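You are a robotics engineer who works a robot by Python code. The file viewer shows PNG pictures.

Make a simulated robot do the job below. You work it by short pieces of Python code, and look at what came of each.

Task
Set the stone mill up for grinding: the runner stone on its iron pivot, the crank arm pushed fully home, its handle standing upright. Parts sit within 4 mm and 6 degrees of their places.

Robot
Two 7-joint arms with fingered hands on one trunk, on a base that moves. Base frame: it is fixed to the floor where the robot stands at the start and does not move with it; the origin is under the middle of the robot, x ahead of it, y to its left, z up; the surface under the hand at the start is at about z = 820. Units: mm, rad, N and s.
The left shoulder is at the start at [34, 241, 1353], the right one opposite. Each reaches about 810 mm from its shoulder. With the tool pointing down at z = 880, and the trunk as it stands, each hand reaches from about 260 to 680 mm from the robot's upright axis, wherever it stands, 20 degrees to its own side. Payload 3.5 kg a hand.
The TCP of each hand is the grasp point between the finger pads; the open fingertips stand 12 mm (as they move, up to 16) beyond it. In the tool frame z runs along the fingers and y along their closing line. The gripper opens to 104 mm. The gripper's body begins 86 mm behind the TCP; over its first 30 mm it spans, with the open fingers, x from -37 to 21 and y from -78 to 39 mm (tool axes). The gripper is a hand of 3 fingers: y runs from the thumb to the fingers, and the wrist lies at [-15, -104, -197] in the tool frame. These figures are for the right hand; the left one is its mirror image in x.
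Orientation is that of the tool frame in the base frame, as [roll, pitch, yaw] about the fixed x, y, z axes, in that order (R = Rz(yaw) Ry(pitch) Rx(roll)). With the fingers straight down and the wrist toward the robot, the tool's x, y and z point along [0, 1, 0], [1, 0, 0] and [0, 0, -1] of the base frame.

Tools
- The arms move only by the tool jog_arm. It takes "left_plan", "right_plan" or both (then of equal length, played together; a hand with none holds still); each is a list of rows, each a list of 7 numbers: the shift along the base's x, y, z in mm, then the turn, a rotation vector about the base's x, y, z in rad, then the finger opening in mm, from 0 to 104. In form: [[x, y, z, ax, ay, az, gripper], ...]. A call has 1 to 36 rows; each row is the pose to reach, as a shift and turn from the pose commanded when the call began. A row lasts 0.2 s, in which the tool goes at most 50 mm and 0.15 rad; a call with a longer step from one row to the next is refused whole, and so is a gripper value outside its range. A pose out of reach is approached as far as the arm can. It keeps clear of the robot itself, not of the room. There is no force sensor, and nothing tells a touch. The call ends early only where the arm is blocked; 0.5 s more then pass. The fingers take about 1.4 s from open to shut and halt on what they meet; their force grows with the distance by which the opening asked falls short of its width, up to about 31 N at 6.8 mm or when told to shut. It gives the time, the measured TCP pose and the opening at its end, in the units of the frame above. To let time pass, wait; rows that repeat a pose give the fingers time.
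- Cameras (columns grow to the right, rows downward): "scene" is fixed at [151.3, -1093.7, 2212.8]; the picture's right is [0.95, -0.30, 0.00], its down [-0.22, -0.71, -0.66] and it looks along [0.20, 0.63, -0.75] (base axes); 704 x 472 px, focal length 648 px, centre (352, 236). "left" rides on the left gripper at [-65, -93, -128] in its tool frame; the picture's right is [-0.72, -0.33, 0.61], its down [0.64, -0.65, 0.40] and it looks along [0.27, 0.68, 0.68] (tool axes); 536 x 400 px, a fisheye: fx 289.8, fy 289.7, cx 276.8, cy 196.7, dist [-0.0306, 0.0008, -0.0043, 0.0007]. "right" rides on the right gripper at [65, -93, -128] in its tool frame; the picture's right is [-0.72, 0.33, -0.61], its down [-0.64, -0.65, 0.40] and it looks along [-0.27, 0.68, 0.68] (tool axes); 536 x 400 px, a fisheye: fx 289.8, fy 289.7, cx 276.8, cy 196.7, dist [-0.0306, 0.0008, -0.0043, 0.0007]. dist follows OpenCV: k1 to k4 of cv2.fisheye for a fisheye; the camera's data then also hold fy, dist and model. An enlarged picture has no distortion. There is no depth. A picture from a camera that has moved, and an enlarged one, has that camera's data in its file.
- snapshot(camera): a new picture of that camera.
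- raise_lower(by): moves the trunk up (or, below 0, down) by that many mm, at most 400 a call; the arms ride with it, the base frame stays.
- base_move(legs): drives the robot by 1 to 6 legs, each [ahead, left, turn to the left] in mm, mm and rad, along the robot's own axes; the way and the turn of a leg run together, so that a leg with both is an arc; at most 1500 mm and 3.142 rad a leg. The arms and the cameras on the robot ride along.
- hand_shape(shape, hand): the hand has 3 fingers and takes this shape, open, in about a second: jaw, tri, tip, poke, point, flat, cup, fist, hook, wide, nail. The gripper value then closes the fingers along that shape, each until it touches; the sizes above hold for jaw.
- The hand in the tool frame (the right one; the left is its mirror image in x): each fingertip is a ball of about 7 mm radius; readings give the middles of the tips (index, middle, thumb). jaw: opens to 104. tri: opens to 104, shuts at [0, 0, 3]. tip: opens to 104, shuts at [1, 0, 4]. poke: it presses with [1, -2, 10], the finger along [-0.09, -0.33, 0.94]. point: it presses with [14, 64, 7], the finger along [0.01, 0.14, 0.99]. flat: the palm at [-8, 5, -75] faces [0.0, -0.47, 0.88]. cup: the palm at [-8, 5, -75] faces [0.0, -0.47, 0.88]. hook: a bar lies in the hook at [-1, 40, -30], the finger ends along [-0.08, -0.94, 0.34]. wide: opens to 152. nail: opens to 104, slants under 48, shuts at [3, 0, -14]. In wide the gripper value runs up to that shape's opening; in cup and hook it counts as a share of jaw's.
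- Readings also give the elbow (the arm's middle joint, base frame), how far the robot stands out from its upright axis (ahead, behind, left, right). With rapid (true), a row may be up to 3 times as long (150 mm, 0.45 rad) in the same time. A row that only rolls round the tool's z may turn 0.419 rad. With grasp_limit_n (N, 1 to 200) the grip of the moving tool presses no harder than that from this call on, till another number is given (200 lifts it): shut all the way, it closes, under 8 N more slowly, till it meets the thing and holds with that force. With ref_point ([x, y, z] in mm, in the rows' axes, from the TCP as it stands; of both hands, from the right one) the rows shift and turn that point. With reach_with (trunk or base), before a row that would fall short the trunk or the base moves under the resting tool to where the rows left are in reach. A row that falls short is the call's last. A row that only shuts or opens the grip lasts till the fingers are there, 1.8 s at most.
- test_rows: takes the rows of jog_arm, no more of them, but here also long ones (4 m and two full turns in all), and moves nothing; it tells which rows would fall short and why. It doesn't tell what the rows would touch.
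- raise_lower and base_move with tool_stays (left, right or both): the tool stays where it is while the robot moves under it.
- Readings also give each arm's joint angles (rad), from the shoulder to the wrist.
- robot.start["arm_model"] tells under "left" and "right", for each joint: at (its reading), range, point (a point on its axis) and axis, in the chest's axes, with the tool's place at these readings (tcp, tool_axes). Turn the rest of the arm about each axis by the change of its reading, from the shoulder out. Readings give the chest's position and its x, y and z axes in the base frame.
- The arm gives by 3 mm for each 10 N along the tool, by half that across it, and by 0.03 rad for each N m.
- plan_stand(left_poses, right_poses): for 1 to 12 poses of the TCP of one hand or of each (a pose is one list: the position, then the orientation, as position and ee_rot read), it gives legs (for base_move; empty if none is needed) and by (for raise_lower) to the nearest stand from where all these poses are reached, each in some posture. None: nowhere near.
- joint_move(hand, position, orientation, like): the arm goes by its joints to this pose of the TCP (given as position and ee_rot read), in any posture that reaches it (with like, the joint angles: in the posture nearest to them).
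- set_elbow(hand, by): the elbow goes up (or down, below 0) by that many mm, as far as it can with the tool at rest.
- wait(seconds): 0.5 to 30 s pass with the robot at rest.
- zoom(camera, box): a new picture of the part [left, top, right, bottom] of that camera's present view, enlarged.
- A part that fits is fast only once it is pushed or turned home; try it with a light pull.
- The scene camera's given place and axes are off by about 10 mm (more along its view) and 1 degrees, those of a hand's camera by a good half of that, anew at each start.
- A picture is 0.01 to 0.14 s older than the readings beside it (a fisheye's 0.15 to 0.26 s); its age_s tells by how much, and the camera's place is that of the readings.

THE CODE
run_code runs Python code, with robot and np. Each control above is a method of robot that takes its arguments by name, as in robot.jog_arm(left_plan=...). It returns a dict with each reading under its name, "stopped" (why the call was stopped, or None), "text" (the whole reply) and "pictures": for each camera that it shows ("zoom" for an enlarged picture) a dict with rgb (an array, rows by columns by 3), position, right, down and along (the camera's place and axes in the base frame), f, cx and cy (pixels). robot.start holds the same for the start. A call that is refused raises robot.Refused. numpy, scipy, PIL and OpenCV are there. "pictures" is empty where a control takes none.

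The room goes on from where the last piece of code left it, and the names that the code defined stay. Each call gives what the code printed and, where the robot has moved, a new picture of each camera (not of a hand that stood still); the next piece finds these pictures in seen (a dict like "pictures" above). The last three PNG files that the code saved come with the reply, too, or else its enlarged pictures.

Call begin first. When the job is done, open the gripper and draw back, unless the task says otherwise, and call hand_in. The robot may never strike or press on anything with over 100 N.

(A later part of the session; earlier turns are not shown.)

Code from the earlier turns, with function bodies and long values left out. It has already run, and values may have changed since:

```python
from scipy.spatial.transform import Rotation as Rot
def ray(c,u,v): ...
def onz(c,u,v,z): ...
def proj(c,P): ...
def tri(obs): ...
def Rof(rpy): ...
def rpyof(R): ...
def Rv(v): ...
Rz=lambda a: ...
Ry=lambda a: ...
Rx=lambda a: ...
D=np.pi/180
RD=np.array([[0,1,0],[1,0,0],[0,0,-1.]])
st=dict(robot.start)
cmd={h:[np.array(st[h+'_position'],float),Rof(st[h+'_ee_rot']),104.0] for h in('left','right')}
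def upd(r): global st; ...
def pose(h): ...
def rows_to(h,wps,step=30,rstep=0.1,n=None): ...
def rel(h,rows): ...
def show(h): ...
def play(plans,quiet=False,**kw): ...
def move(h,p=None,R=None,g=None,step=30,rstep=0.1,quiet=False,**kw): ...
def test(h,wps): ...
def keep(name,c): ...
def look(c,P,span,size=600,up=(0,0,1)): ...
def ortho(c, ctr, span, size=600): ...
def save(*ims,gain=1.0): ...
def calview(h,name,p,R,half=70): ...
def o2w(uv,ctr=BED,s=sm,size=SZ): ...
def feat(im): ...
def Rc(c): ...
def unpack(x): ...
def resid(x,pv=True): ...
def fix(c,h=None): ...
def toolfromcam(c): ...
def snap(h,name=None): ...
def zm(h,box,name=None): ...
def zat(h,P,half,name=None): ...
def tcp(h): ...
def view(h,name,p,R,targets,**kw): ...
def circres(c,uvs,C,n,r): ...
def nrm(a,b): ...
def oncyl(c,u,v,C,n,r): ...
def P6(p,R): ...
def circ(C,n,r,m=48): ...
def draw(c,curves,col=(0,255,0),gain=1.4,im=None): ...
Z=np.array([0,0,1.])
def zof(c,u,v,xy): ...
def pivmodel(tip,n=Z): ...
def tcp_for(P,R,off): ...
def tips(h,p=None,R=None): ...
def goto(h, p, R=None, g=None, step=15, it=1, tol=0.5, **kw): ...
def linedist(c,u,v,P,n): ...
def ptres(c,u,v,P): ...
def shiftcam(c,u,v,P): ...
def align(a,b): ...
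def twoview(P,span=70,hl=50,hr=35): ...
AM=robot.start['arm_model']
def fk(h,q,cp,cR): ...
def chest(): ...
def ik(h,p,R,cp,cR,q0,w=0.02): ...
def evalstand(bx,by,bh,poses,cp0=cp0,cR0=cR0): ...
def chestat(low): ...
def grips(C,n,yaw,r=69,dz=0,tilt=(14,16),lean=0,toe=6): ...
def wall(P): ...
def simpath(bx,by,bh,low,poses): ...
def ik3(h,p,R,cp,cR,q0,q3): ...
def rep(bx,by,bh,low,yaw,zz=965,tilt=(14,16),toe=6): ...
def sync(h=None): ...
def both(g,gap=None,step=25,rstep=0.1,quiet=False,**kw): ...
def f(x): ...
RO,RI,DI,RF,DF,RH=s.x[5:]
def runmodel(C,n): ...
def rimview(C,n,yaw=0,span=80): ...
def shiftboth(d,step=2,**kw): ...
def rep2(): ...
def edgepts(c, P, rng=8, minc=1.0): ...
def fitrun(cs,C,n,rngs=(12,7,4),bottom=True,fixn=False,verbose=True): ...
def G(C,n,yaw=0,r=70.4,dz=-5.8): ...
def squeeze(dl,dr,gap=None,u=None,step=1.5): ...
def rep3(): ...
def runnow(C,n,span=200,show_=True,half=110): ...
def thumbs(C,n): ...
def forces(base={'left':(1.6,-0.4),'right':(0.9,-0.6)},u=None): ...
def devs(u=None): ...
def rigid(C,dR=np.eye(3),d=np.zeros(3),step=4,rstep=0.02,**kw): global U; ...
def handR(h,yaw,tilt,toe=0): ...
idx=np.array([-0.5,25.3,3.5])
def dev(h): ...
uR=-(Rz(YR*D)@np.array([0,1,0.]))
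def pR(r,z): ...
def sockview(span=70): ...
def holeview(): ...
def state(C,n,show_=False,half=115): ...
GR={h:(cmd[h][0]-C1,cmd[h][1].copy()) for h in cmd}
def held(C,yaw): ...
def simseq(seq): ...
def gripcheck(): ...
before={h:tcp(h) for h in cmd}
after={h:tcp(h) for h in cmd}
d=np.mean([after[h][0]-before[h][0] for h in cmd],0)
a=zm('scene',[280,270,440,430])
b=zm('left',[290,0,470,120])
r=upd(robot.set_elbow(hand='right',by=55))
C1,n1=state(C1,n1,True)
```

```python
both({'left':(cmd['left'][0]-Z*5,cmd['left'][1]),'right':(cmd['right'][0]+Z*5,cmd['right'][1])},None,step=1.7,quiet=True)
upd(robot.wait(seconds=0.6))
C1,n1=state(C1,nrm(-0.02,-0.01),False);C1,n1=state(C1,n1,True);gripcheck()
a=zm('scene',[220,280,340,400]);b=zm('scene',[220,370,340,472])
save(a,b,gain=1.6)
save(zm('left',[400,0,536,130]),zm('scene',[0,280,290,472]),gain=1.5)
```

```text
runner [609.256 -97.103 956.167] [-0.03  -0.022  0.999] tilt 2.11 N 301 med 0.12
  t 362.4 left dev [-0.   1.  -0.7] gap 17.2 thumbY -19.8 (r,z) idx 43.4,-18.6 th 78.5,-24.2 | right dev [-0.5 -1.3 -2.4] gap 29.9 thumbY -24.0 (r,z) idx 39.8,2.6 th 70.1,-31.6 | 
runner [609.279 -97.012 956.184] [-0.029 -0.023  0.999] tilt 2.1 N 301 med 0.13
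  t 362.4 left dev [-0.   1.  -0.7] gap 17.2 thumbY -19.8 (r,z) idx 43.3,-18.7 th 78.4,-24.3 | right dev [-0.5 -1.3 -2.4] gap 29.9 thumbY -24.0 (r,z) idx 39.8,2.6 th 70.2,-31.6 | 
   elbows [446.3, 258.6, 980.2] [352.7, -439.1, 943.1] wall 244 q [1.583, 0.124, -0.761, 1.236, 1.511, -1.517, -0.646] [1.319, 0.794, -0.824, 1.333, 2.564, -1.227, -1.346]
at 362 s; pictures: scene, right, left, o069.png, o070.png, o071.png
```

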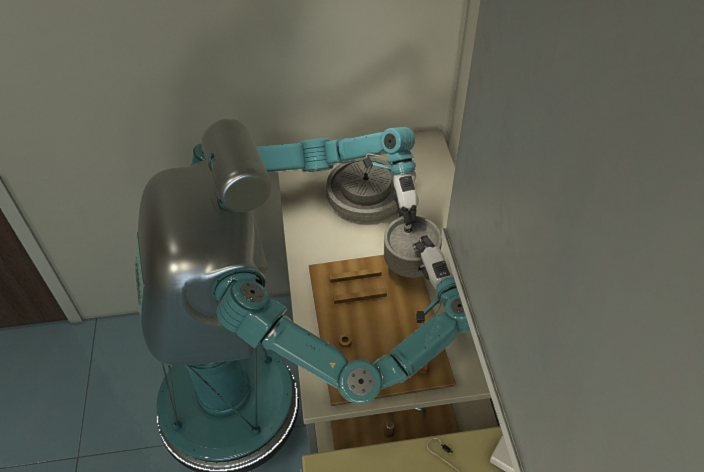

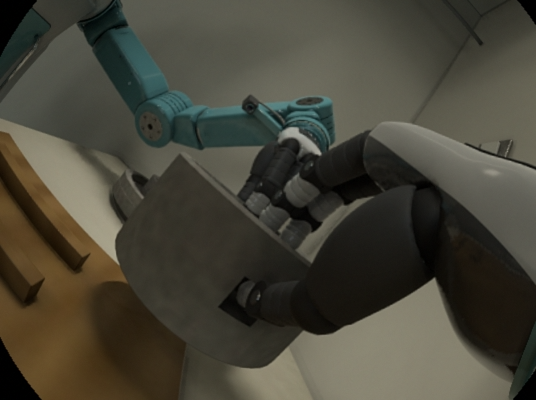

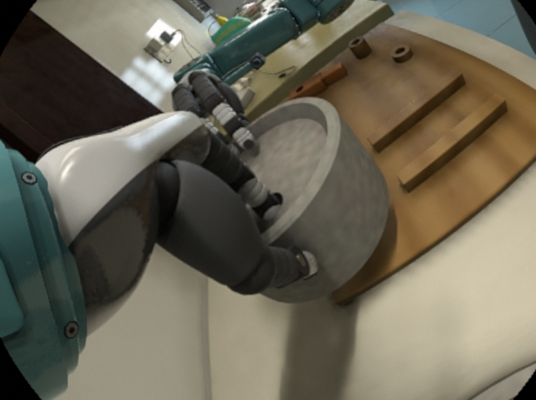

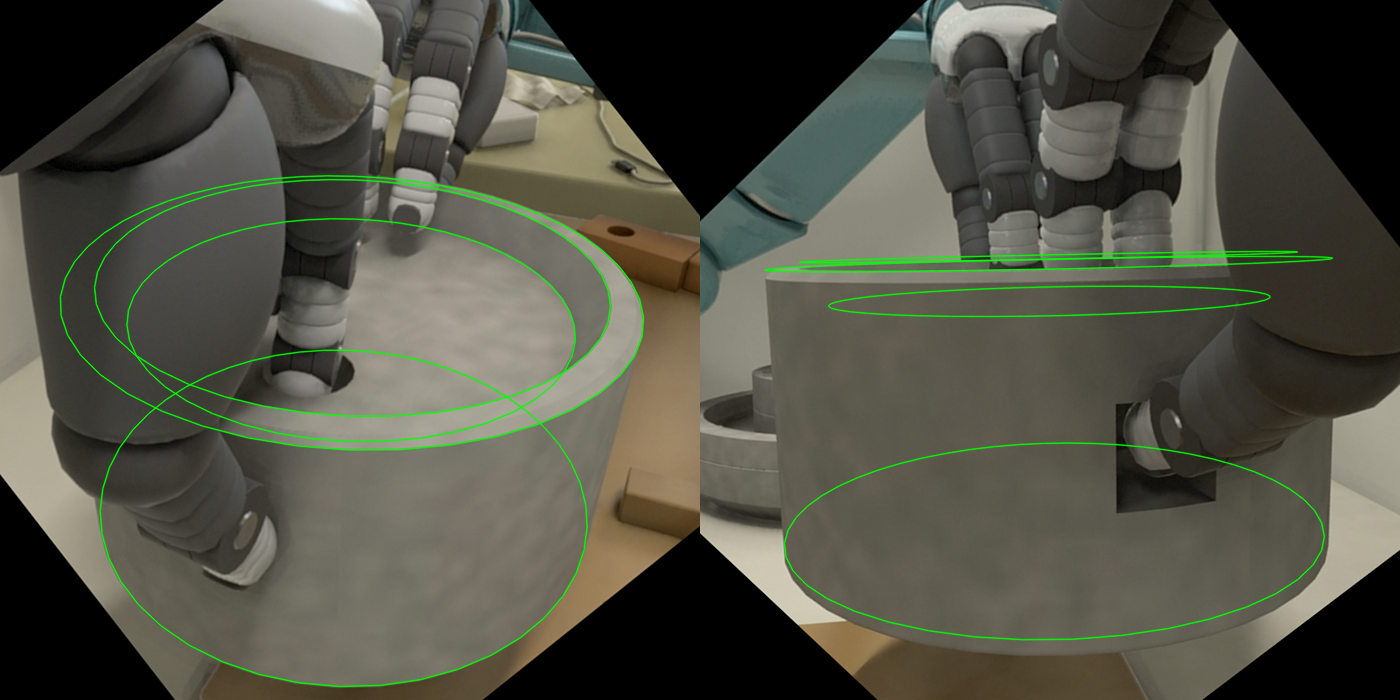

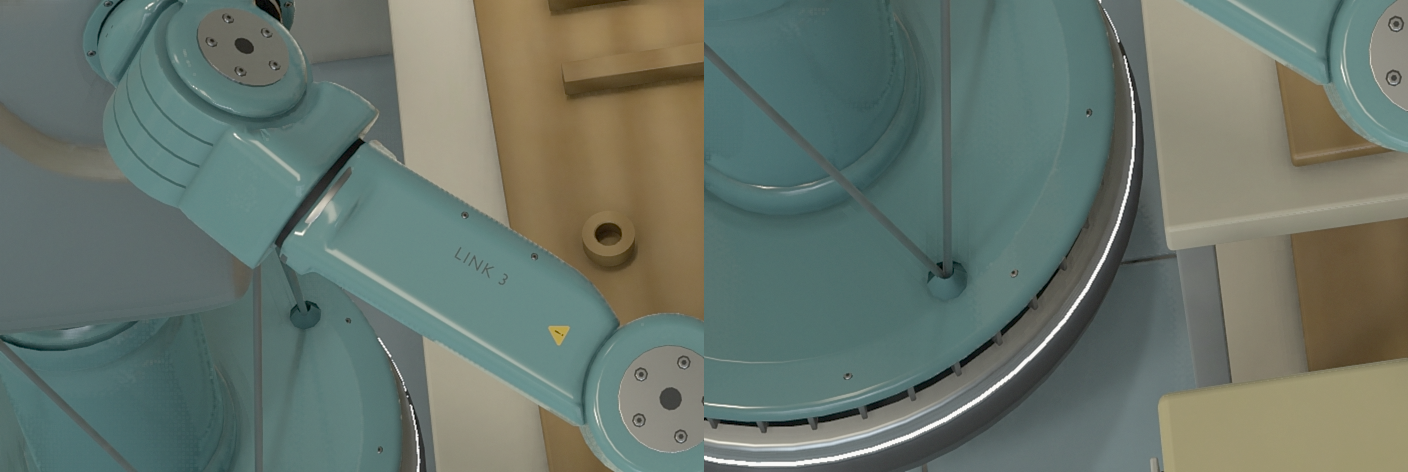

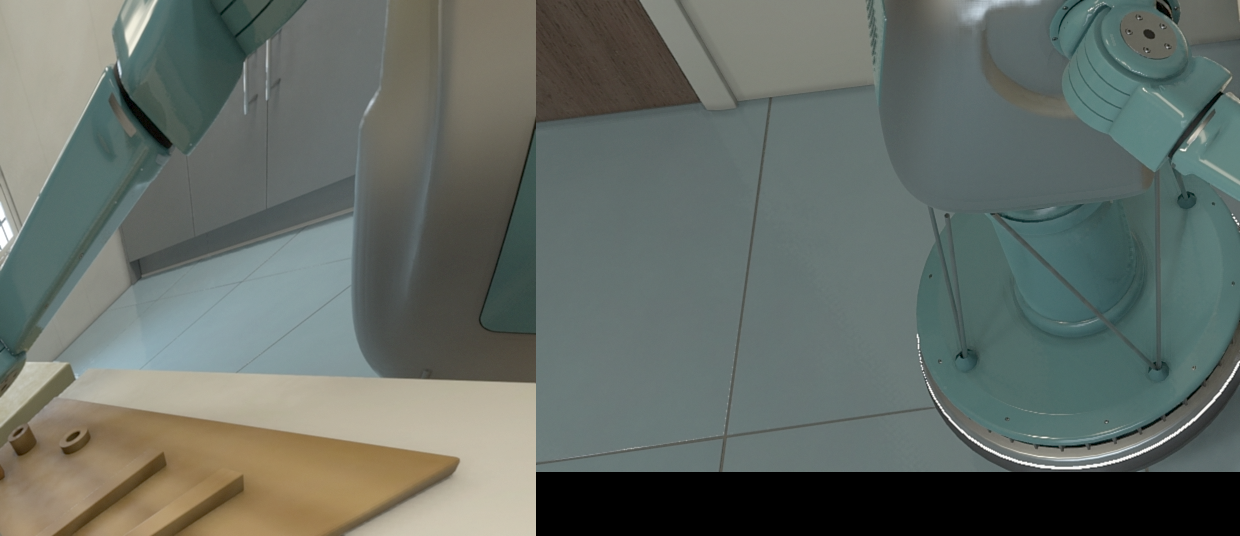

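```python
c=snap('left');print('batten ends',onz(c,402,181,850),onz(c,408,192,833),onz(c,371,142,850),'corner',onz(c,340,304,833))
d=np.array([2,-8,-20.]);rigid(C1,d=d,step=5);C1=C1+d;gripcheck()
r=upd(robot.set_elbow(hand='right',by=25));gripcheck()
for dz in(20,8,5,4):
    rigid(C1,d=-Z*dz,step=3);upd(robot.wait(seconds=0.5));dev('left');dev('right');gripcheck()
C1,n1=state(np.array([611,-106,904.]),Z,True)
```

```text
batten ends [526.485 -87.108 850.   ] [527.479 -86.275 833.   ] [ 517.371 -156.904  850.   ] corner [638.506 -38.87  833.   ]
   elbows [442.7, 251.9, 970.1] [353.4, -433.8, 927.0] wall 251 q [1.553, 0.108, -0.777, 1.222, 1.489, -1.487, -0.67] [1.244, 0.756, -0.724, 1.292, 2.491, -1.286, -1.353]
   elbows [440.9, 252.0, 970.4] [352.5, -446.0, 950.3] wall 251 q [1.548, 0.108, -0.778, 1.218, 1.489, -1.485, -0.675] [1.353, 0.822, -0.953, 1.285, 2.663, -1.229, -1.459]
left dev [ 0.1  0.  -1.3] rot [-0.4  0.1 -0.1] gap 16.9 [[0.5, 15.7, 4.6], [7.6, -3.6, -58.0], [-0.9, -19.8, 3.4]] world [[-19.0, 48.4, -6.0], [-10.8, 77.8, 52.4], [-19.2, 83.7, -10.8]]
right dev [ 0.7 -1.4 -2.2] rot [ 0.2 -0.  -0. ] gap 30.8 [[8.8, 21.9, 3.8], [-9.5, 22.4, 2.9], [0.1, -23.0, 2.8]] world [[-27.9, -33.8, 13.9], [-9.6, -34.4, 15.3], [-18.8, -63.2, -19.9]]
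   elbows [441.4, 255.9, 957.1] [354.5, -433.1, 923.2] wall 247 q [1.51, 0.115, -0.787, 1.23, 1.473, -1.461, -0.693] [1.237, 0.757, -0.78, 1.26, 2.527, -1.283, -1.426]
left dev [-1.3  0.1 -1.3] rot [-0.4  0.2 -0.1] gap 16.9 [[0.5, 15.7, 4.6], [7.6, -3.6, -58.0], [-0.9, -19.8, 3.4]] world [[-20.5, 48.5, -14.0], [-12.1, 77.8, 44.4], [-20.6, 83.7, -18.8]]
right dev [ 0.6 -0.8 -0. ] rot [ 0.1 -0.  -0.1] gap 30.4 [[8.8, 21.9, 3.8], [-9.5, 22.4, 2.9], [0.1, -23.0, 2.8]] world [[-28.0, -33.1, 8.0], [-9.7, -33.7, 9.4], [-19.0, -62.5, -25.8]]
   elbows [436.7, 254.4, 954.2] [348.5, -432.9, 921.5] wall 250 q [1.491, 0.12, -0.791, 1.243, 1.468, -1.452, -0.696] [1.223, 0.756, -0.778, 1.257, 2.524, -1.285, -1.438]
left dev [-0.5  0.3 -0.1] rot [-0.5  0.2 -0. ] gap 17.5 [[0.5, 15.7, 4.6], [7.6, -3.6, -58.0], [-0.9, -19.8, 3.4]] world [[-19.6, 48.8, -17.7], [-11.3, 78.2, 40.6], [-19.8, 84.0, -22.6]]
right dev [ 0.8 -1.1  0.5] rot [-0.  -0.1  0. ] gap 29.1 [[8.8, 21.9, 3.8], [-9.5, 22.4, 2.9], [0.0, -21.4, 3.4]] world [[-27.8, -33.4, 3.6], [-9.6, -34.0, 5.0], [-18.6, -61.5, -29.3]]
   elbows [439.8, 253.7, 950.1] [349.2, -433.3, 917.4] wall 250 q [1.485, 0.12, -0.792, 1.236, 1.464, -1.449, -0.707] [1.216, 0.75, -0.777, 1.246, 2.52, -1.29, -1.449]
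left dev [-0.6  0.4  3.2] rot [-0.6 -0.1  0.1] gap 17.5 [[0.5, 15.7, 4.6], [7.6, -3.6, -58.0], [-0.9, -19.8, 3.4]] world [[-19.7, 48.8, -18.4], [-11.7, 78.3, 39.9], [-19.9, 84.0, -23.4]]
right dev [1.2 0.5 3.5] rot [ 0.1 -0.2 -0. ] gap 29.8 [[8.8, 21.9, 3.8], [-9.5, 22.4, 2.9], [-0.2, -21.2, 3.1]] world [[-27.4, -31.8, 2.5], [-9.2, -32.4, 3.9], [-18.0, -59.9, -30.1]]
   elbows [437.4, 255.2, 952.2] [347.0, -430.8, 917.8] wall 249 q [1.482, 0.12, -0.791, 1.237, 1.463, -1.445, -0.707] [1.215, 0.745, -0.775, 1.241, 2.519, -1.292, -1.454]
runner [ 612.783 -104.879  904.563] [-0.005 -0.002  1.   ] tilt 0.29 N 310 med 0.23
  t 371.1 left dev [-0.6  0.4  3.2] gap 17.5 thumbY -19.8 (r,z) idx 42.8,-19.1 th 78.0,-24.1 | right dev [1.2 0.5 3.5] gap 29.8 thumbY -21.2 (r,z) idx 38.2,2.0 th 65.9,-30.5 |
at 371 s; pictures: scene, right, left, o072.png
```

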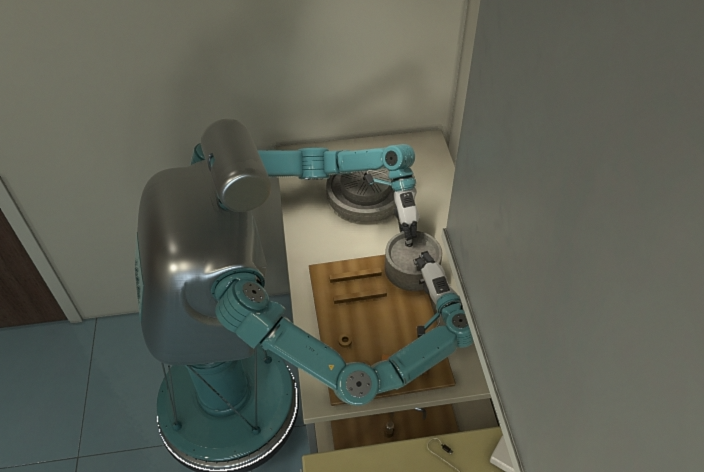

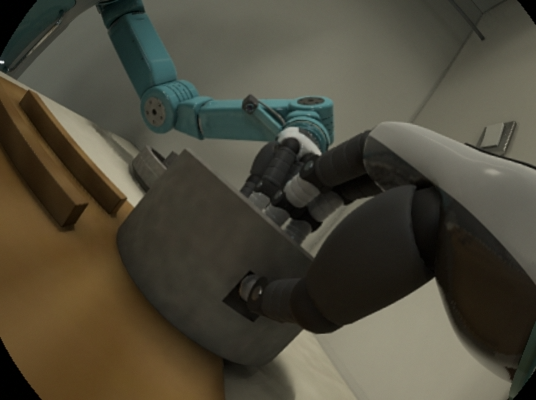

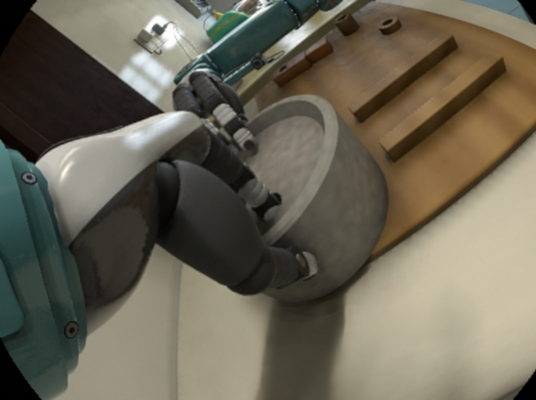

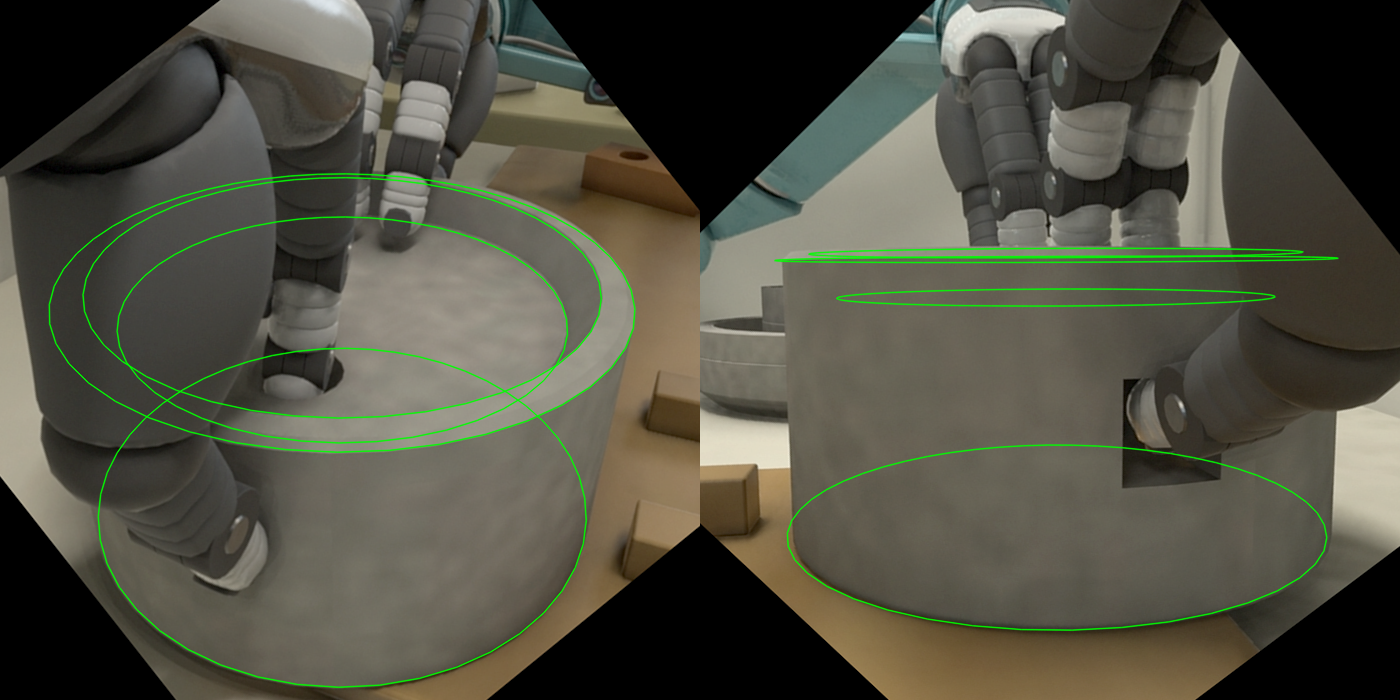

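```python
RC=np.array([612.6,-104.9,904.3])
r=upd(robot.set_elbow(hand='right',by=20));gripcheck()
move('left',cmd['left'][0]+[0,0,2],g=36,quiet=True)
move('right',cmd['right'][0]+uR*19,step=3,quiet=True);gripcheck()
both({'left':(cmd['left'][0]+Z*45,cmd['left'][1]),'right':(cmd['right'][0]+Z*45,cmd['right'][1])},None,step=8,quiet=True);gripcheck()
both({'left':(np.array([560,20,1040.]),handR('left',10,0)),'right':(np.array([570,-220,1030.]),handR('right',-10,10))},None,step=20,quiet=True);gripcheck()
r=upd(robot.raise_lower(by=105,tool_stays='both'));print(r['stopped'],st['chest position']);gripcheck();sync()
```

```text
elbows [436.6, 256.6, 948.7] [350.1, -438.1, 933.6] wall 247 q [1.48, 0.12, -0.792, 1.236, 1.463, -1.443, -0.709] [1.285, 0.791, -0.925, 1.241, 2.632, -1.251, -1.518]
   elbows [437.4, 258.1, 949.0] [344.4, -433.4, 915.3] wall 246 q [1.477, 0.122, -0.792, 1.244, 1.463, -1.443, -0.705] [1.204, 0.757, -0.738, 1.206, 2.508, -1.347, -1.456]
   elbows [442.3, 251.2, 974.2] [349.7, -439.4, 932.5] wall 252 q [1.566, 0.099, -0.763, 1.211, 1.487, -1.501, -0.663] [1.271, 0.773, -0.716, 1.255, 2.499, -1.337, -1.344]
   elbows [445.2, 302.0, 1045.9] [351.7, -464.9, 1053.5] wall 201 q [1.803, 0.276, -0.782, 1.511, 1.58, -1.693, -0.176] [1.831, 0.915, -0.944, 1.538, 2.068, -1.532, -0.63]
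None [91.6, 1.0, 1152.6]
   elbows [398.0, 314.4, 1099.4] [315.9, -459.9, 1120.1] wall 197 q [1.501, 0.321, -0.892, 1.485, 1.485, -1.517, -0.349] [1.541, 0.906, -1.056, 1.475, 2.019, -1.358, -0.85]
at 380 s; pictures: scene, right, left
```

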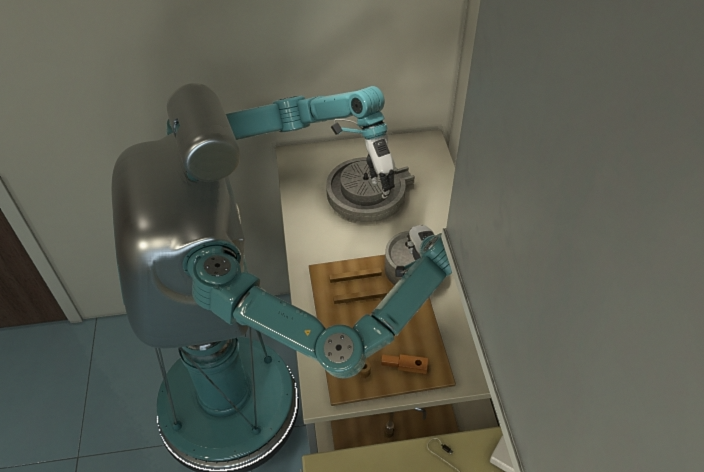

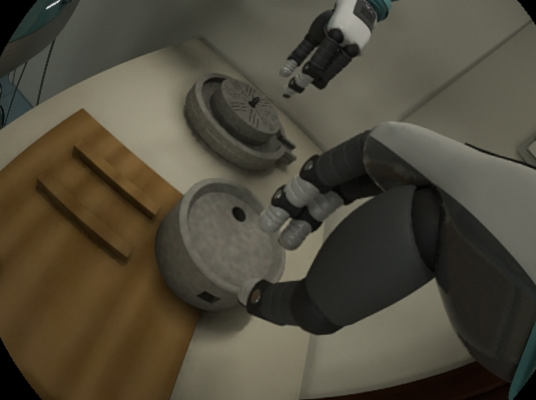

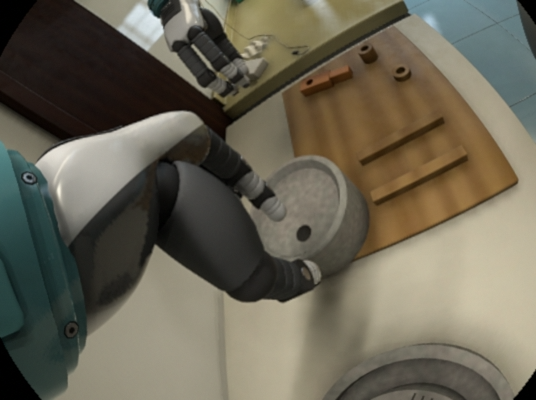

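```python
test('right',[([400,-330,1000],Rz(60*D)@RD),([290,-360,960],Rz(70*D)@RD),([260,-380,950],Rz(70*D)@RD)])
move('right',[400,-330,1000],Rz(60*D)@RD,104,step=40,rstep=0.12)
move('right',[280,-370,950],Rz(70*D)@RD,step=30)
upd(robot.wait(seconds=0.5))
c=snap('right');print(c['position'])
save(look(c,[300,-150,300],1400,900),gain=1.8)
```

```text
every row is in reach
right fingertips at the last pose, as now bent (base frame): [[259.0, -357.0, 948.0], [275.0, -363.0, 948.0], [252.0, -402.0, 949.0]]
right pos [ 399.1 -331.  1000.6] err [-0.9 -1.   0.6] roterr [0.165 0.104 0.287] gap 95.8 q [1.342, 1.688, -1.019, 2.19, 2.046, -1.114, -0.595] elb [103.1, -541.8, 1166.0]
right pos [ 277.8 -370.6  951.4] err [-2.2 -0.6  1.4] roterr [0.071 0.096 0.199] gap 95.8 q [1.408, 2.124, -1.381, 2.353, 2.238, -1.073, -1.197] elb [-14.2, -511.5, 1200.3]
[ 191.034 -427.376 1072.163]
at 384 s; pictures: scene, right, o073.png
```

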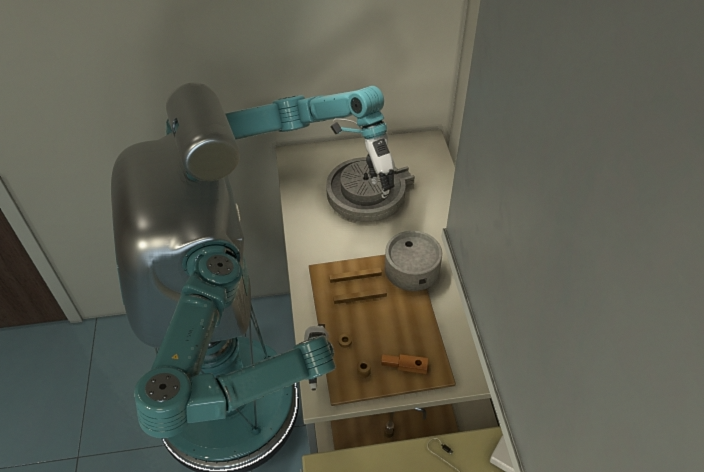

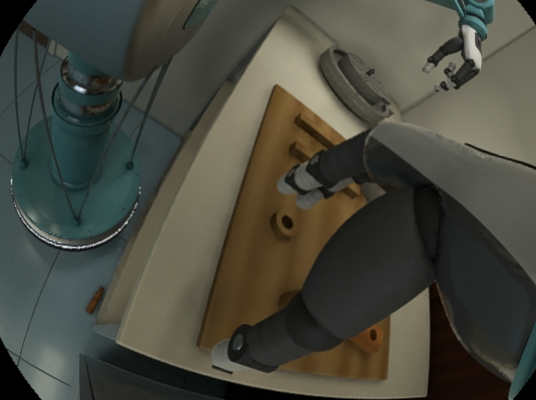

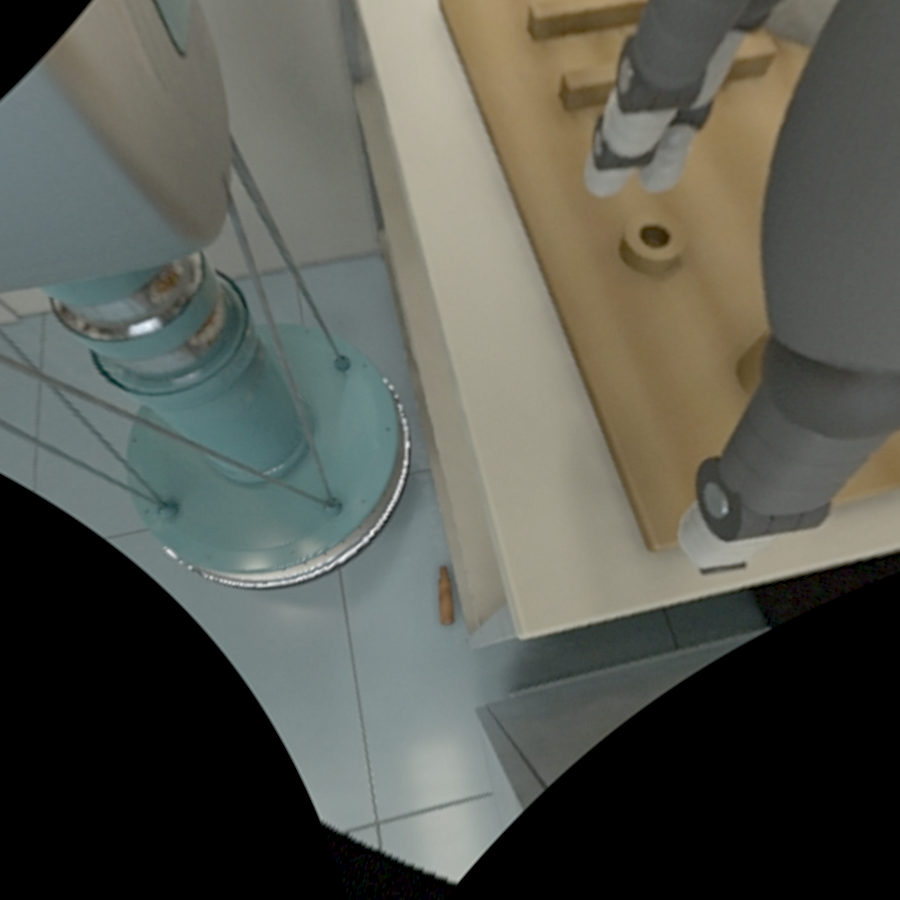

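```python
hf=zm('right',[65,265,135,335],'floor1')
print(onz(c,95,300,13))
save(look(hf,onz(c,95,300,13),300),gain=1.8)
from scipy.optimize import minimize
cpl,cRl=chestat(448);print(cpl,np.arcsin(cRl[0,2]))
lo,hi=np.array(AM['right']['range']).T
for nm,off in dict(tcp=[0,0,0],flat=[0,106,-19],point=[14,64,7]).items():
    best=min((minimize(lambda q:(lambda P,R,*_:(P+R@off)[2])(*fk('right',q,cpl,cRl)),np.random.uniform(lo,hi)*0.3+[0,.3,0,.2,0,0,0],bounds=list(zip(lo+.02,hi-.02))) for _ in range(3)),key=lambda s:s.fun)
    print(nm,best.fun,np.round(best.x,2))
for zz in(15,50,80,100,130):
    print(zz,robot.plan_stand(right_poses=[P6([230,-330,zz],Ry(28*D)@RD)])['text'].replace('\n',' '))
def simseq(seq,q=None):
    q=q or {'left':np.array([1.4,0.15,-0.8,1.1,1.5,-1.4,-0.8]),'right':np.array([1.2,0.6,-0.8,1.0,2.5,-1.35,-1.45])}
    for (bh,low,C,yaw) in seq:
        cp0,cR0=chestat(low);cp_=np.array([28,0,0])+Rz(bh*D)@cp0;cR=Rz(bh*D)@cR0;g=held(C,yaw);o=f'{bh} {low} {C} {yaw}: '
        for h in q:
            q[h],e,pts=ik(h,*g[h],cp_,cR,q[h]);o+=f"{h[0]} e{e:.0f} q{np.round(q[h],2)} elb{np.round(pts[3])} "
            if h=='left': o+=f"wall {wall(pts[3]):.0f},{wall(pts[5]):.0f} | "
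        print(o)
for bh,low,yaw in[(0,200,9),(8,200,14),(8,220,14)]:
    simseq([(bh,low,[613,-105,900],1),(bh,low,[600,-100,1000],1),(bh,low,[590,80,1000],8),(bh,low,[582,212,1000],yaw),(bh,low,[582,212,960],yaw)]);print()
```

```text
[ 222.41  -323.448   13.   ]
[175.003   0.    895.915] 0.5076599916563199
tcp 79.66206782945733 [ 0.42 -0.04  0.47  0.2   0.29  0.07 -0.58]
flat 27.16480979198063 [ 0.44 -0.07  0.77  0.2   0.28 -0.33  0.37]
point 37.022493089007135 [ 0.44 -0.06  0.73  0.2   0.22 -0.22  1.38]
15 legs: None by: None
50 legs: None by: None
80 legs: None by: None
100 legs: None by: None
130 legs: None by: None
0 200 [613, -105, 900] 1: l e0 q[ 1.29  0.04 -0.86  0.89  1.47 -1.28 -1.03] elb[ 389.  231. 1036.] wall 281,378 | r e0 q[ 1.21  0.4  -0.86  0.45  2.44 -1.62 -1.82] elb[ 365. -339. 1023.] 
0 200 [600, -100, 1000] 1: l e0 q[ 1.41  0.1  -0.82  1.08  1.5  -1.41 -0.81] elb[ 401.  249. 1071.] wall 261,375 | r e0 q[ 1.19  0.63 -0.82  1.01  2.49 -1.4  -1.49] elb[ 338. -400. 1034.] 
0 200 [590, 80, 1000] 8: l e0 q[ 1.23  0.55 -0.65  1.44  1.62 -1.52 -0.78] elb[ 353.  382. 1042.] wall 138,203 | r e0 q[ 1.28  0.27 -0.96  0.93  2.42 -1.22 -1.47] elb[ 383. -298. 1035.] 
0 200 [582, 212, 1000] 9: l e0 q[ 1.19  0.77 -0.53  1.34  1.75 -1.65 -1.01] elb[ 315.  439. 1053.] wall 88,76 | r e0 q[ 1.37 -0.08 -1.03  0.62  2.42 -1.12 -1.55] elb[ 393. -192. 1058.] 
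0 200 [582, 212, 960] 9: l e0 q[ 1.1   0.77 -0.54  1.33  1.73 -1.6  -1.08] elb[ 307.  439. 1037.] wall 90,76 | r e0 q[ 1.35 -0.16 -1.02  0.42  2.43 -1.2  -1.69] elb[ 387. -169. 1054.] 

8 200 [613, -105, 900] 1: l e0 q[ 1.53 -0.33 -1.12  0.2   1.83 -1.24 -1.4 ] elb[ 363.  167. 1106.] wall 349,378 | r e0 q[ 0.99  0.71 -0.76  0.84  2.52 -1.47 -1.74] elb[ 357. -379. 1003.] 
8 200 [600, -100, 1000] 1: l e0 q[ 1.6  -0.11 -1.13  0.72  1.82 -1.29 -1.01] elb[ 376.  234. 1124.] wall 280,375 | r e0 q[ 1.02  0.88 -0.72  1.22  2.57 -1.32 -1.48] elb[ 341. -421. 1032.] 
8 200 [590, 80, 1000] 8: l e0 q[ 1.49  0.43 -1.07  1.22  1.85 -1.34 -0.91] elb[ 337.  391. 1095.] wall 132,203 | r e0 q[ 1.17  0.53 -0.9   1.2   2.44 -1.11 -1.41] elb[ 397. -326. 1021.] 
8 200 [582, 212, 1000] 14: l e0 q[ 1.44  0.7  -0.99  1.25  1.93 -1.42 -1.02] elb[ 287.  458. 1095.] wall 75,80 | r e0 q[ 1.33  0.12 -0.98  0.78  2.41 -1.15 -1.5 ] elb[ 424. -201. 1045.] 
8 200 [582, 212, 960] 14: l e0 q[ 1.37  0.7  -1.    1.25  1.91 -1.36 -1.08] elb[ 283.  457. 1078.] wall 77,80 | r e0 q[ 1.29  0.07 -0.98  0.65  2.41 -1.21 -1.62] elb[ 418. -187. 1034.] 

8 220 [613, -105, 900] 1: l e0 q[ 1.46 -0.22 -0.91  0.54  1.54 -1.29 -1.18] elb[ 373.  202. 1062.] wall 312,378 | r e0 q[ 0.99  0.77 -0.74  0.98  2.54 -1.42 -1.68] elb[ 354. -394.  986.] 
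8 220 [600, -100, 1000] 1: l e0 q[ 1.56 -0.14 -0.88  0.79  1.56 -1.41 -0.93] elb[ 381.  229. 1091.] wall 284,375 | r e0 q[ 1.05  0.91 -0.7   1.29  2.58 -1.29 -1.43] elb[ 343. -429. 1018.] 
8 220 [590, 80, 1000] 8: l e0 q[ 1.4   0.35 -0.76  1.27  1.63 -1.53 -0.83] elb[ 346.  373. 1048.] wall 149,203 | r e0 q[ 1.22  0.57 -0.92  1.27  2.46 -1.07 -1.36] elb[ 404. -335. 1009.] 
8 220 [582, 212, 1000] 14: l e0 q[ 1.34  0.61 -0.65  1.29  1.72 -1.61 -0.93] elb[ 302.  441. 1047.] wall 89,80 | r e0 q[ 1.36  0.17 -1.02  0.89  2.43 -1.1  -1.44] elb[ 434. -214. 1029.] 
8 220 [582, 212, 960] 14: l e0 q[ 1.26  0.62 -0.66  1.3   1.7  -1.56 -0.98] elb[ 293.  441. 1028.] wall 90,80 | r e0 q[ 1.31  0.14 -1.01  0.81  2.43 -1.13 -1.54] elb[ 427. -205. 1014.]
at 388 s; pictures: scene, o074.png
```

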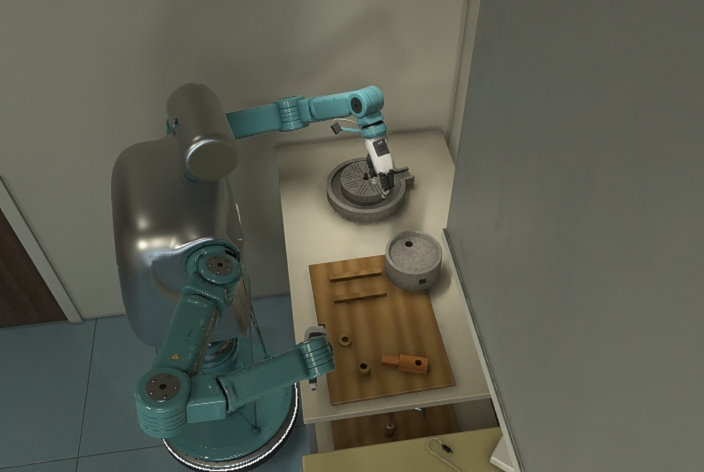

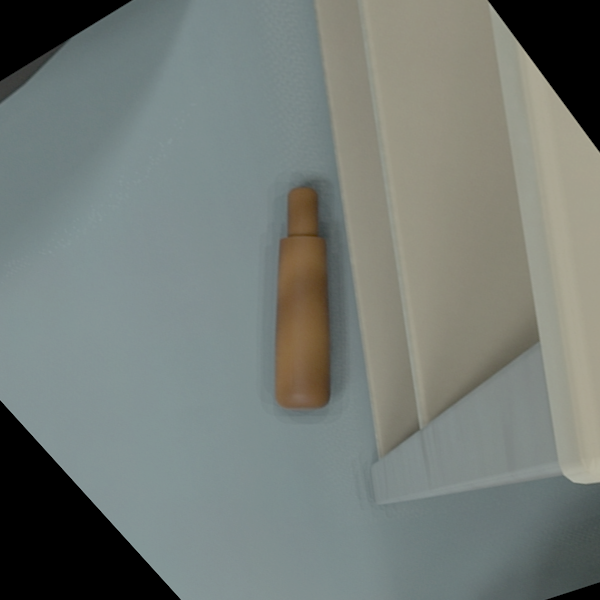

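```python
move('right',[400,-330,1010],Rz(60*D)@RD,step=40,quiet=True)
move('right',[550,-240,1010],handR('right',-5,15),step=40,rstep=0.12)
r=upd(robot.base_move(legs=[[0,0,4*D]]));print(r['stopped'],st['robot x, y, heading'])
r=upd(robot.raise_lower(by=-25,tool_stays='both'));print(r['stopped'],st['chest position'],st['chest axes']);sync();gripcheck()
g=grips(np.array([595,-105,965.]),Z,0,r=100,tilt=(15,25),toe=0)
both(g,95,step=20,rstep=0.08)
upd(robot.wait(seconds=0.6))
P=RC-Z*25
l=look(zat('left',P,95),P,200,700);l2=look(zat('right',P,95),P,200,700)
RC,Rn=fitrun([l,l2],RC,Z)
save(draw(l,runmodel(RC,Rn)),draw(l2,runmodel(RC,Rn)))
```

```text
right pos [ 548.8 -240.3 1010.1] err [-1.2 -0.3  0.1] roterr [ 0.207 -0.133 -0.018] gap 95.8 q [1.429, 0.981, -1.012, 1.482, 2.147, -1.36, -1.037] elb [295.7, -477.6, 1107.7]
None [31.7, 3.4, 0.07]
None [99.2, 5.0, 1129.3] [[0.9779, 0.0696, -0.197], [-0.071, 0.9975, 0.0], [0.1965, 0.014, 0.9804]]
   elbows [385.4, 338.3, 1085.2] [333.9, -461.1, 1092.1] wall 176 q [1.564, 0.314, -0.866, 1.501, 1.504, -1.557, -0.309] [1.491, 1.0, -1.0, 1.515, 2.159, -1.382, -0.984]
left pos [594.1  -5.8 964.5] err [-0.9 -0.8 -0.5] roterr [0.012 0.229 0.057] gap 95.4 q [1.396, 0.138, -0.82, 1.152, 1.59, -1.379, -0.834] elb [388.0, 288.8, 1033.1]
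right pos [ 594.8 -204.   964.9] err [-0.2  1.  -0.1] roterr [-0.214  0.114  0.149] gap 94.9 q [1.344, 0.922, -0.948, 1.29, 2.262, -1.377, -1.246] elb [339.3, -445.6, 1056.5]
runner [ 613.11  -105.909  904.766] [-0.003  0.005  1.   ] tilt 0.34 N 430 med 0.21
at 398 s; pictures: scene, right, left, o075.png
```

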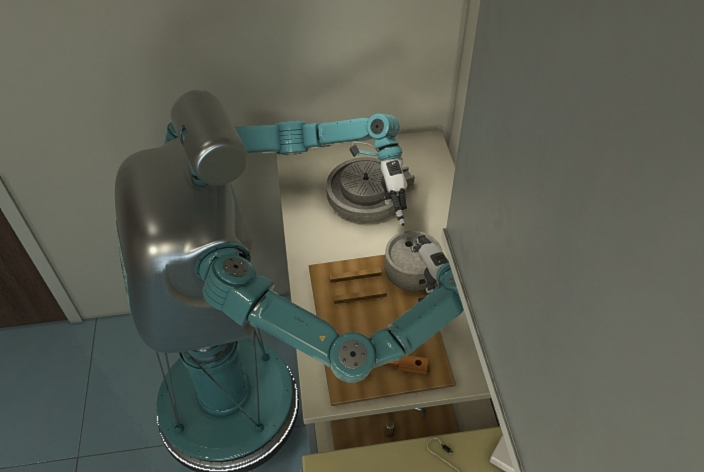

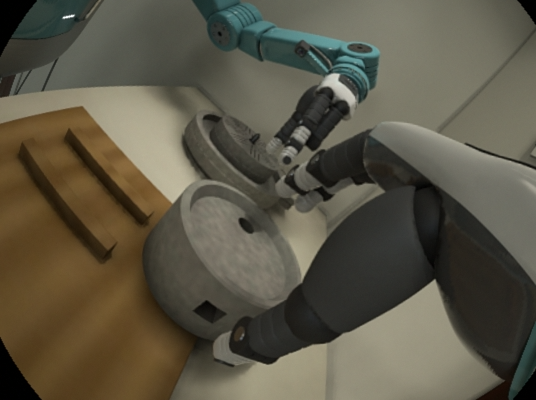

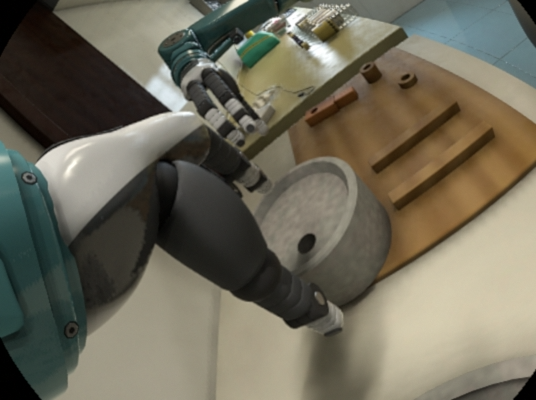

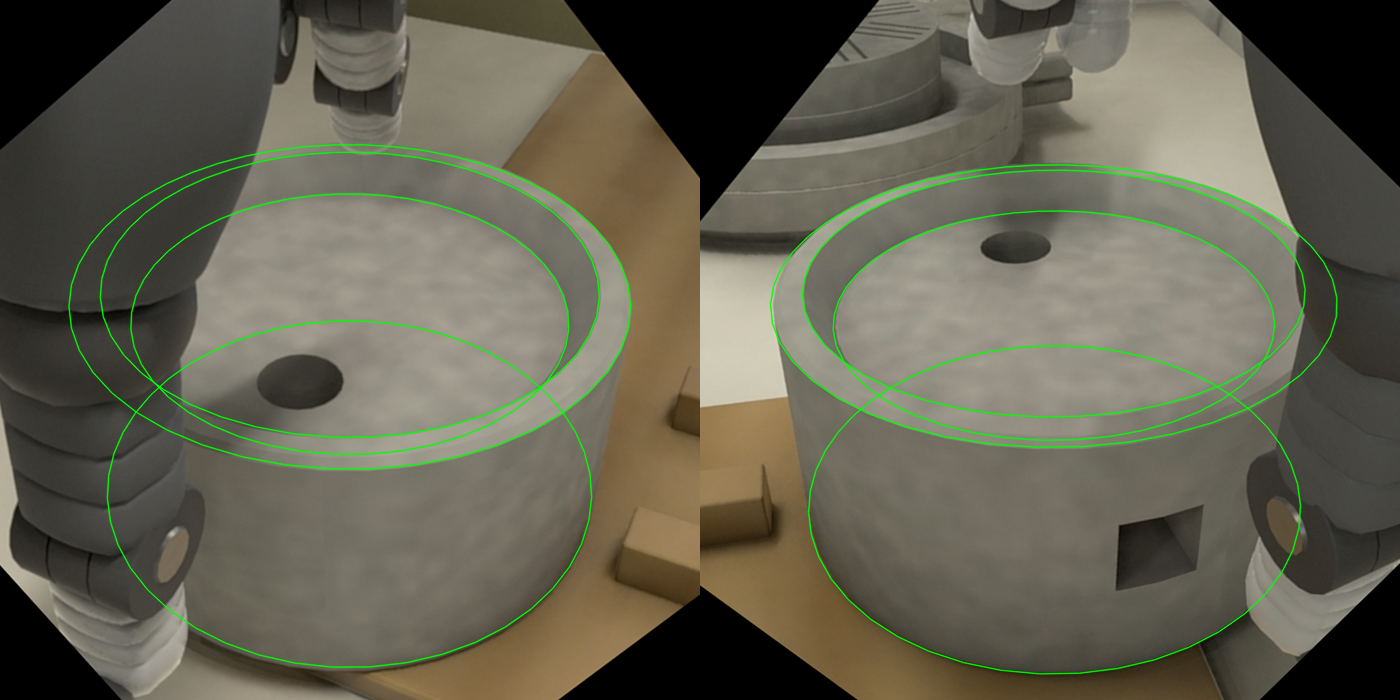

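```python
Rn=Z.copy()
sk=[oncyl(l2,u,v,RC,Rn,RO) for u,v in[(419,526),(503,505),(497,569),(416,590)]]
for p in sk: print(p,(p-RC)@Rn,np.arctan2(*(p-RC)[1::-1])/D)
FH,e=tri([(l,300,381.5),(l2,315.5,247)]);print(FH,e,onz(l,300,381.5,RC[2]-DF))
YR=np.mean([np.arctan2(*(p-RC)[1::-1])/D for p in sk])+90;YL=np.arctan2(*(FH-RC)[1::-1])/D-90;print(YR,YL)
SZ_=np.mean([(p-RC)@Rn for p in sk]);print(SZ_)
uL=Rz(YL*D)@np.array([0,1,0.]);RL=handR('left',YL,10)
uR=-(Rz(YR*D)@np.array([0,1,0.]));RR=handR('right',YR,48)
pL=FH+[0,0,-10]-RL@idx
test('right',[(pR(84,20),RR),(pR(84,-34),RR),(pR(66,-34),RR)])
move('left',pL+[0,0,50],RL,37,step=15,rstep=0.05,quiet=True)
goto('left',pL+[0,0,23],step=6)
move('right',pR(88,30),RR,30,step=15,rstep=0.06)
move('right',pR(85,-5),step=8)
goto('right',pR(84,SZ_+1),step=5);gripcheck()
dev('left');dev('right')
c=zat('left',FH+[0,10,8],45);T=tips('left')
save(draw(look(c,FH+[0,10,8],80),[circ(FH,Z,10.7)]+[t[None] for t in T]),sockview())
```

```text
[ 602.24  -179.9    881.231] -23.53556190483107 -98.35745701079907
[ 623.015 -180.035  881.276] -23.490138574356024 -82.38943098989631
[ 623.364 -179.988  860.593] -44.17347604895224 -82.11953643226697
[ 602.308 -179.91   860.877] -43.88900377053301 -98.30487970872674
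[614.06  -69.798 894.853] [0.1, 0.1] [614.178 -69.784 894.933]
-0.2928260354222658 -1.5061608211387494
-33.772045074668085
every row is in reach
right fingertips at the last pose, as now bent (base frame): [[604.0, -120.0, 928.0], [622.0, -120.0, 928.0], [613.0, -194.0, 847.0]]
left at [614.647 -44.446 906.223] err [-0.583 -0.15  -0.684] rot [-0.012  0.031 -0.185] read [615.6, -42.2, 905.2] gap 36.2
right pos [ 612.2 -181.   952.5] err [-0.526  0.082 -0.995] roterr [ 0.161 -0.23  -0.027] gap 28.3 q [1.15, 0.784, -0.778, 1.061, 2.52, -1.41, -1.506] elb [349.5, -415.7, 1007.1]
right pos [ 611.1 -177.4  918.8] err [-1.641  0.682  0.305] roterr [-0.011 -0.172 -0.142] gap 28.6 q [1.103, 0.745, -0.771, 1.004, 2.498, -1.426, -1.578] elb [347.9, -408.7, 992.2]
right at [ 612.991 -177.56   890.443] err [ 0.245 -0.479 -0.28 ] rot [-0.158 -0.17   0.095] read [614.4, -178.3, 890.9] gap 28.6
   elbows [394.0, 236.5, 1044.8] [347.9, -396.2, 983.0] wall 275 q [1.457, -0.028, -0.967, 0.826, 1.599, -1.299, -1.011] [1.086, 0.696, -0.768, 0.908, 2.475, -1.464, -1.646]
left dev [-0.5 -0.  -0.9] rot [-0.   0.  -0.2] gap 36.2 [[-0.5, 25.3, 4.4], [9.5, -3.7, -46.2], [0.5, -26.3, 3.3]] world [[0.7, 36.8, 1.1], [11.8, 73.8, 45.9], [3.2, 87.7, -6.8]]
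right dev [-0.2  0.2  0.5] rot [-0.2 -0.2  0.1] gap 28.6 [[9.4, 21.2, 4.5], [-8.8, 22.3, 3.9], [-0.2, -23.4, 3.7]] world [[-8.8, -54.4, -1.4], [9.4, -54.2, -0.2], [0.8, -85.0, -33.9]]
at 408 s; pictures: scene, right, left, o076.png
```

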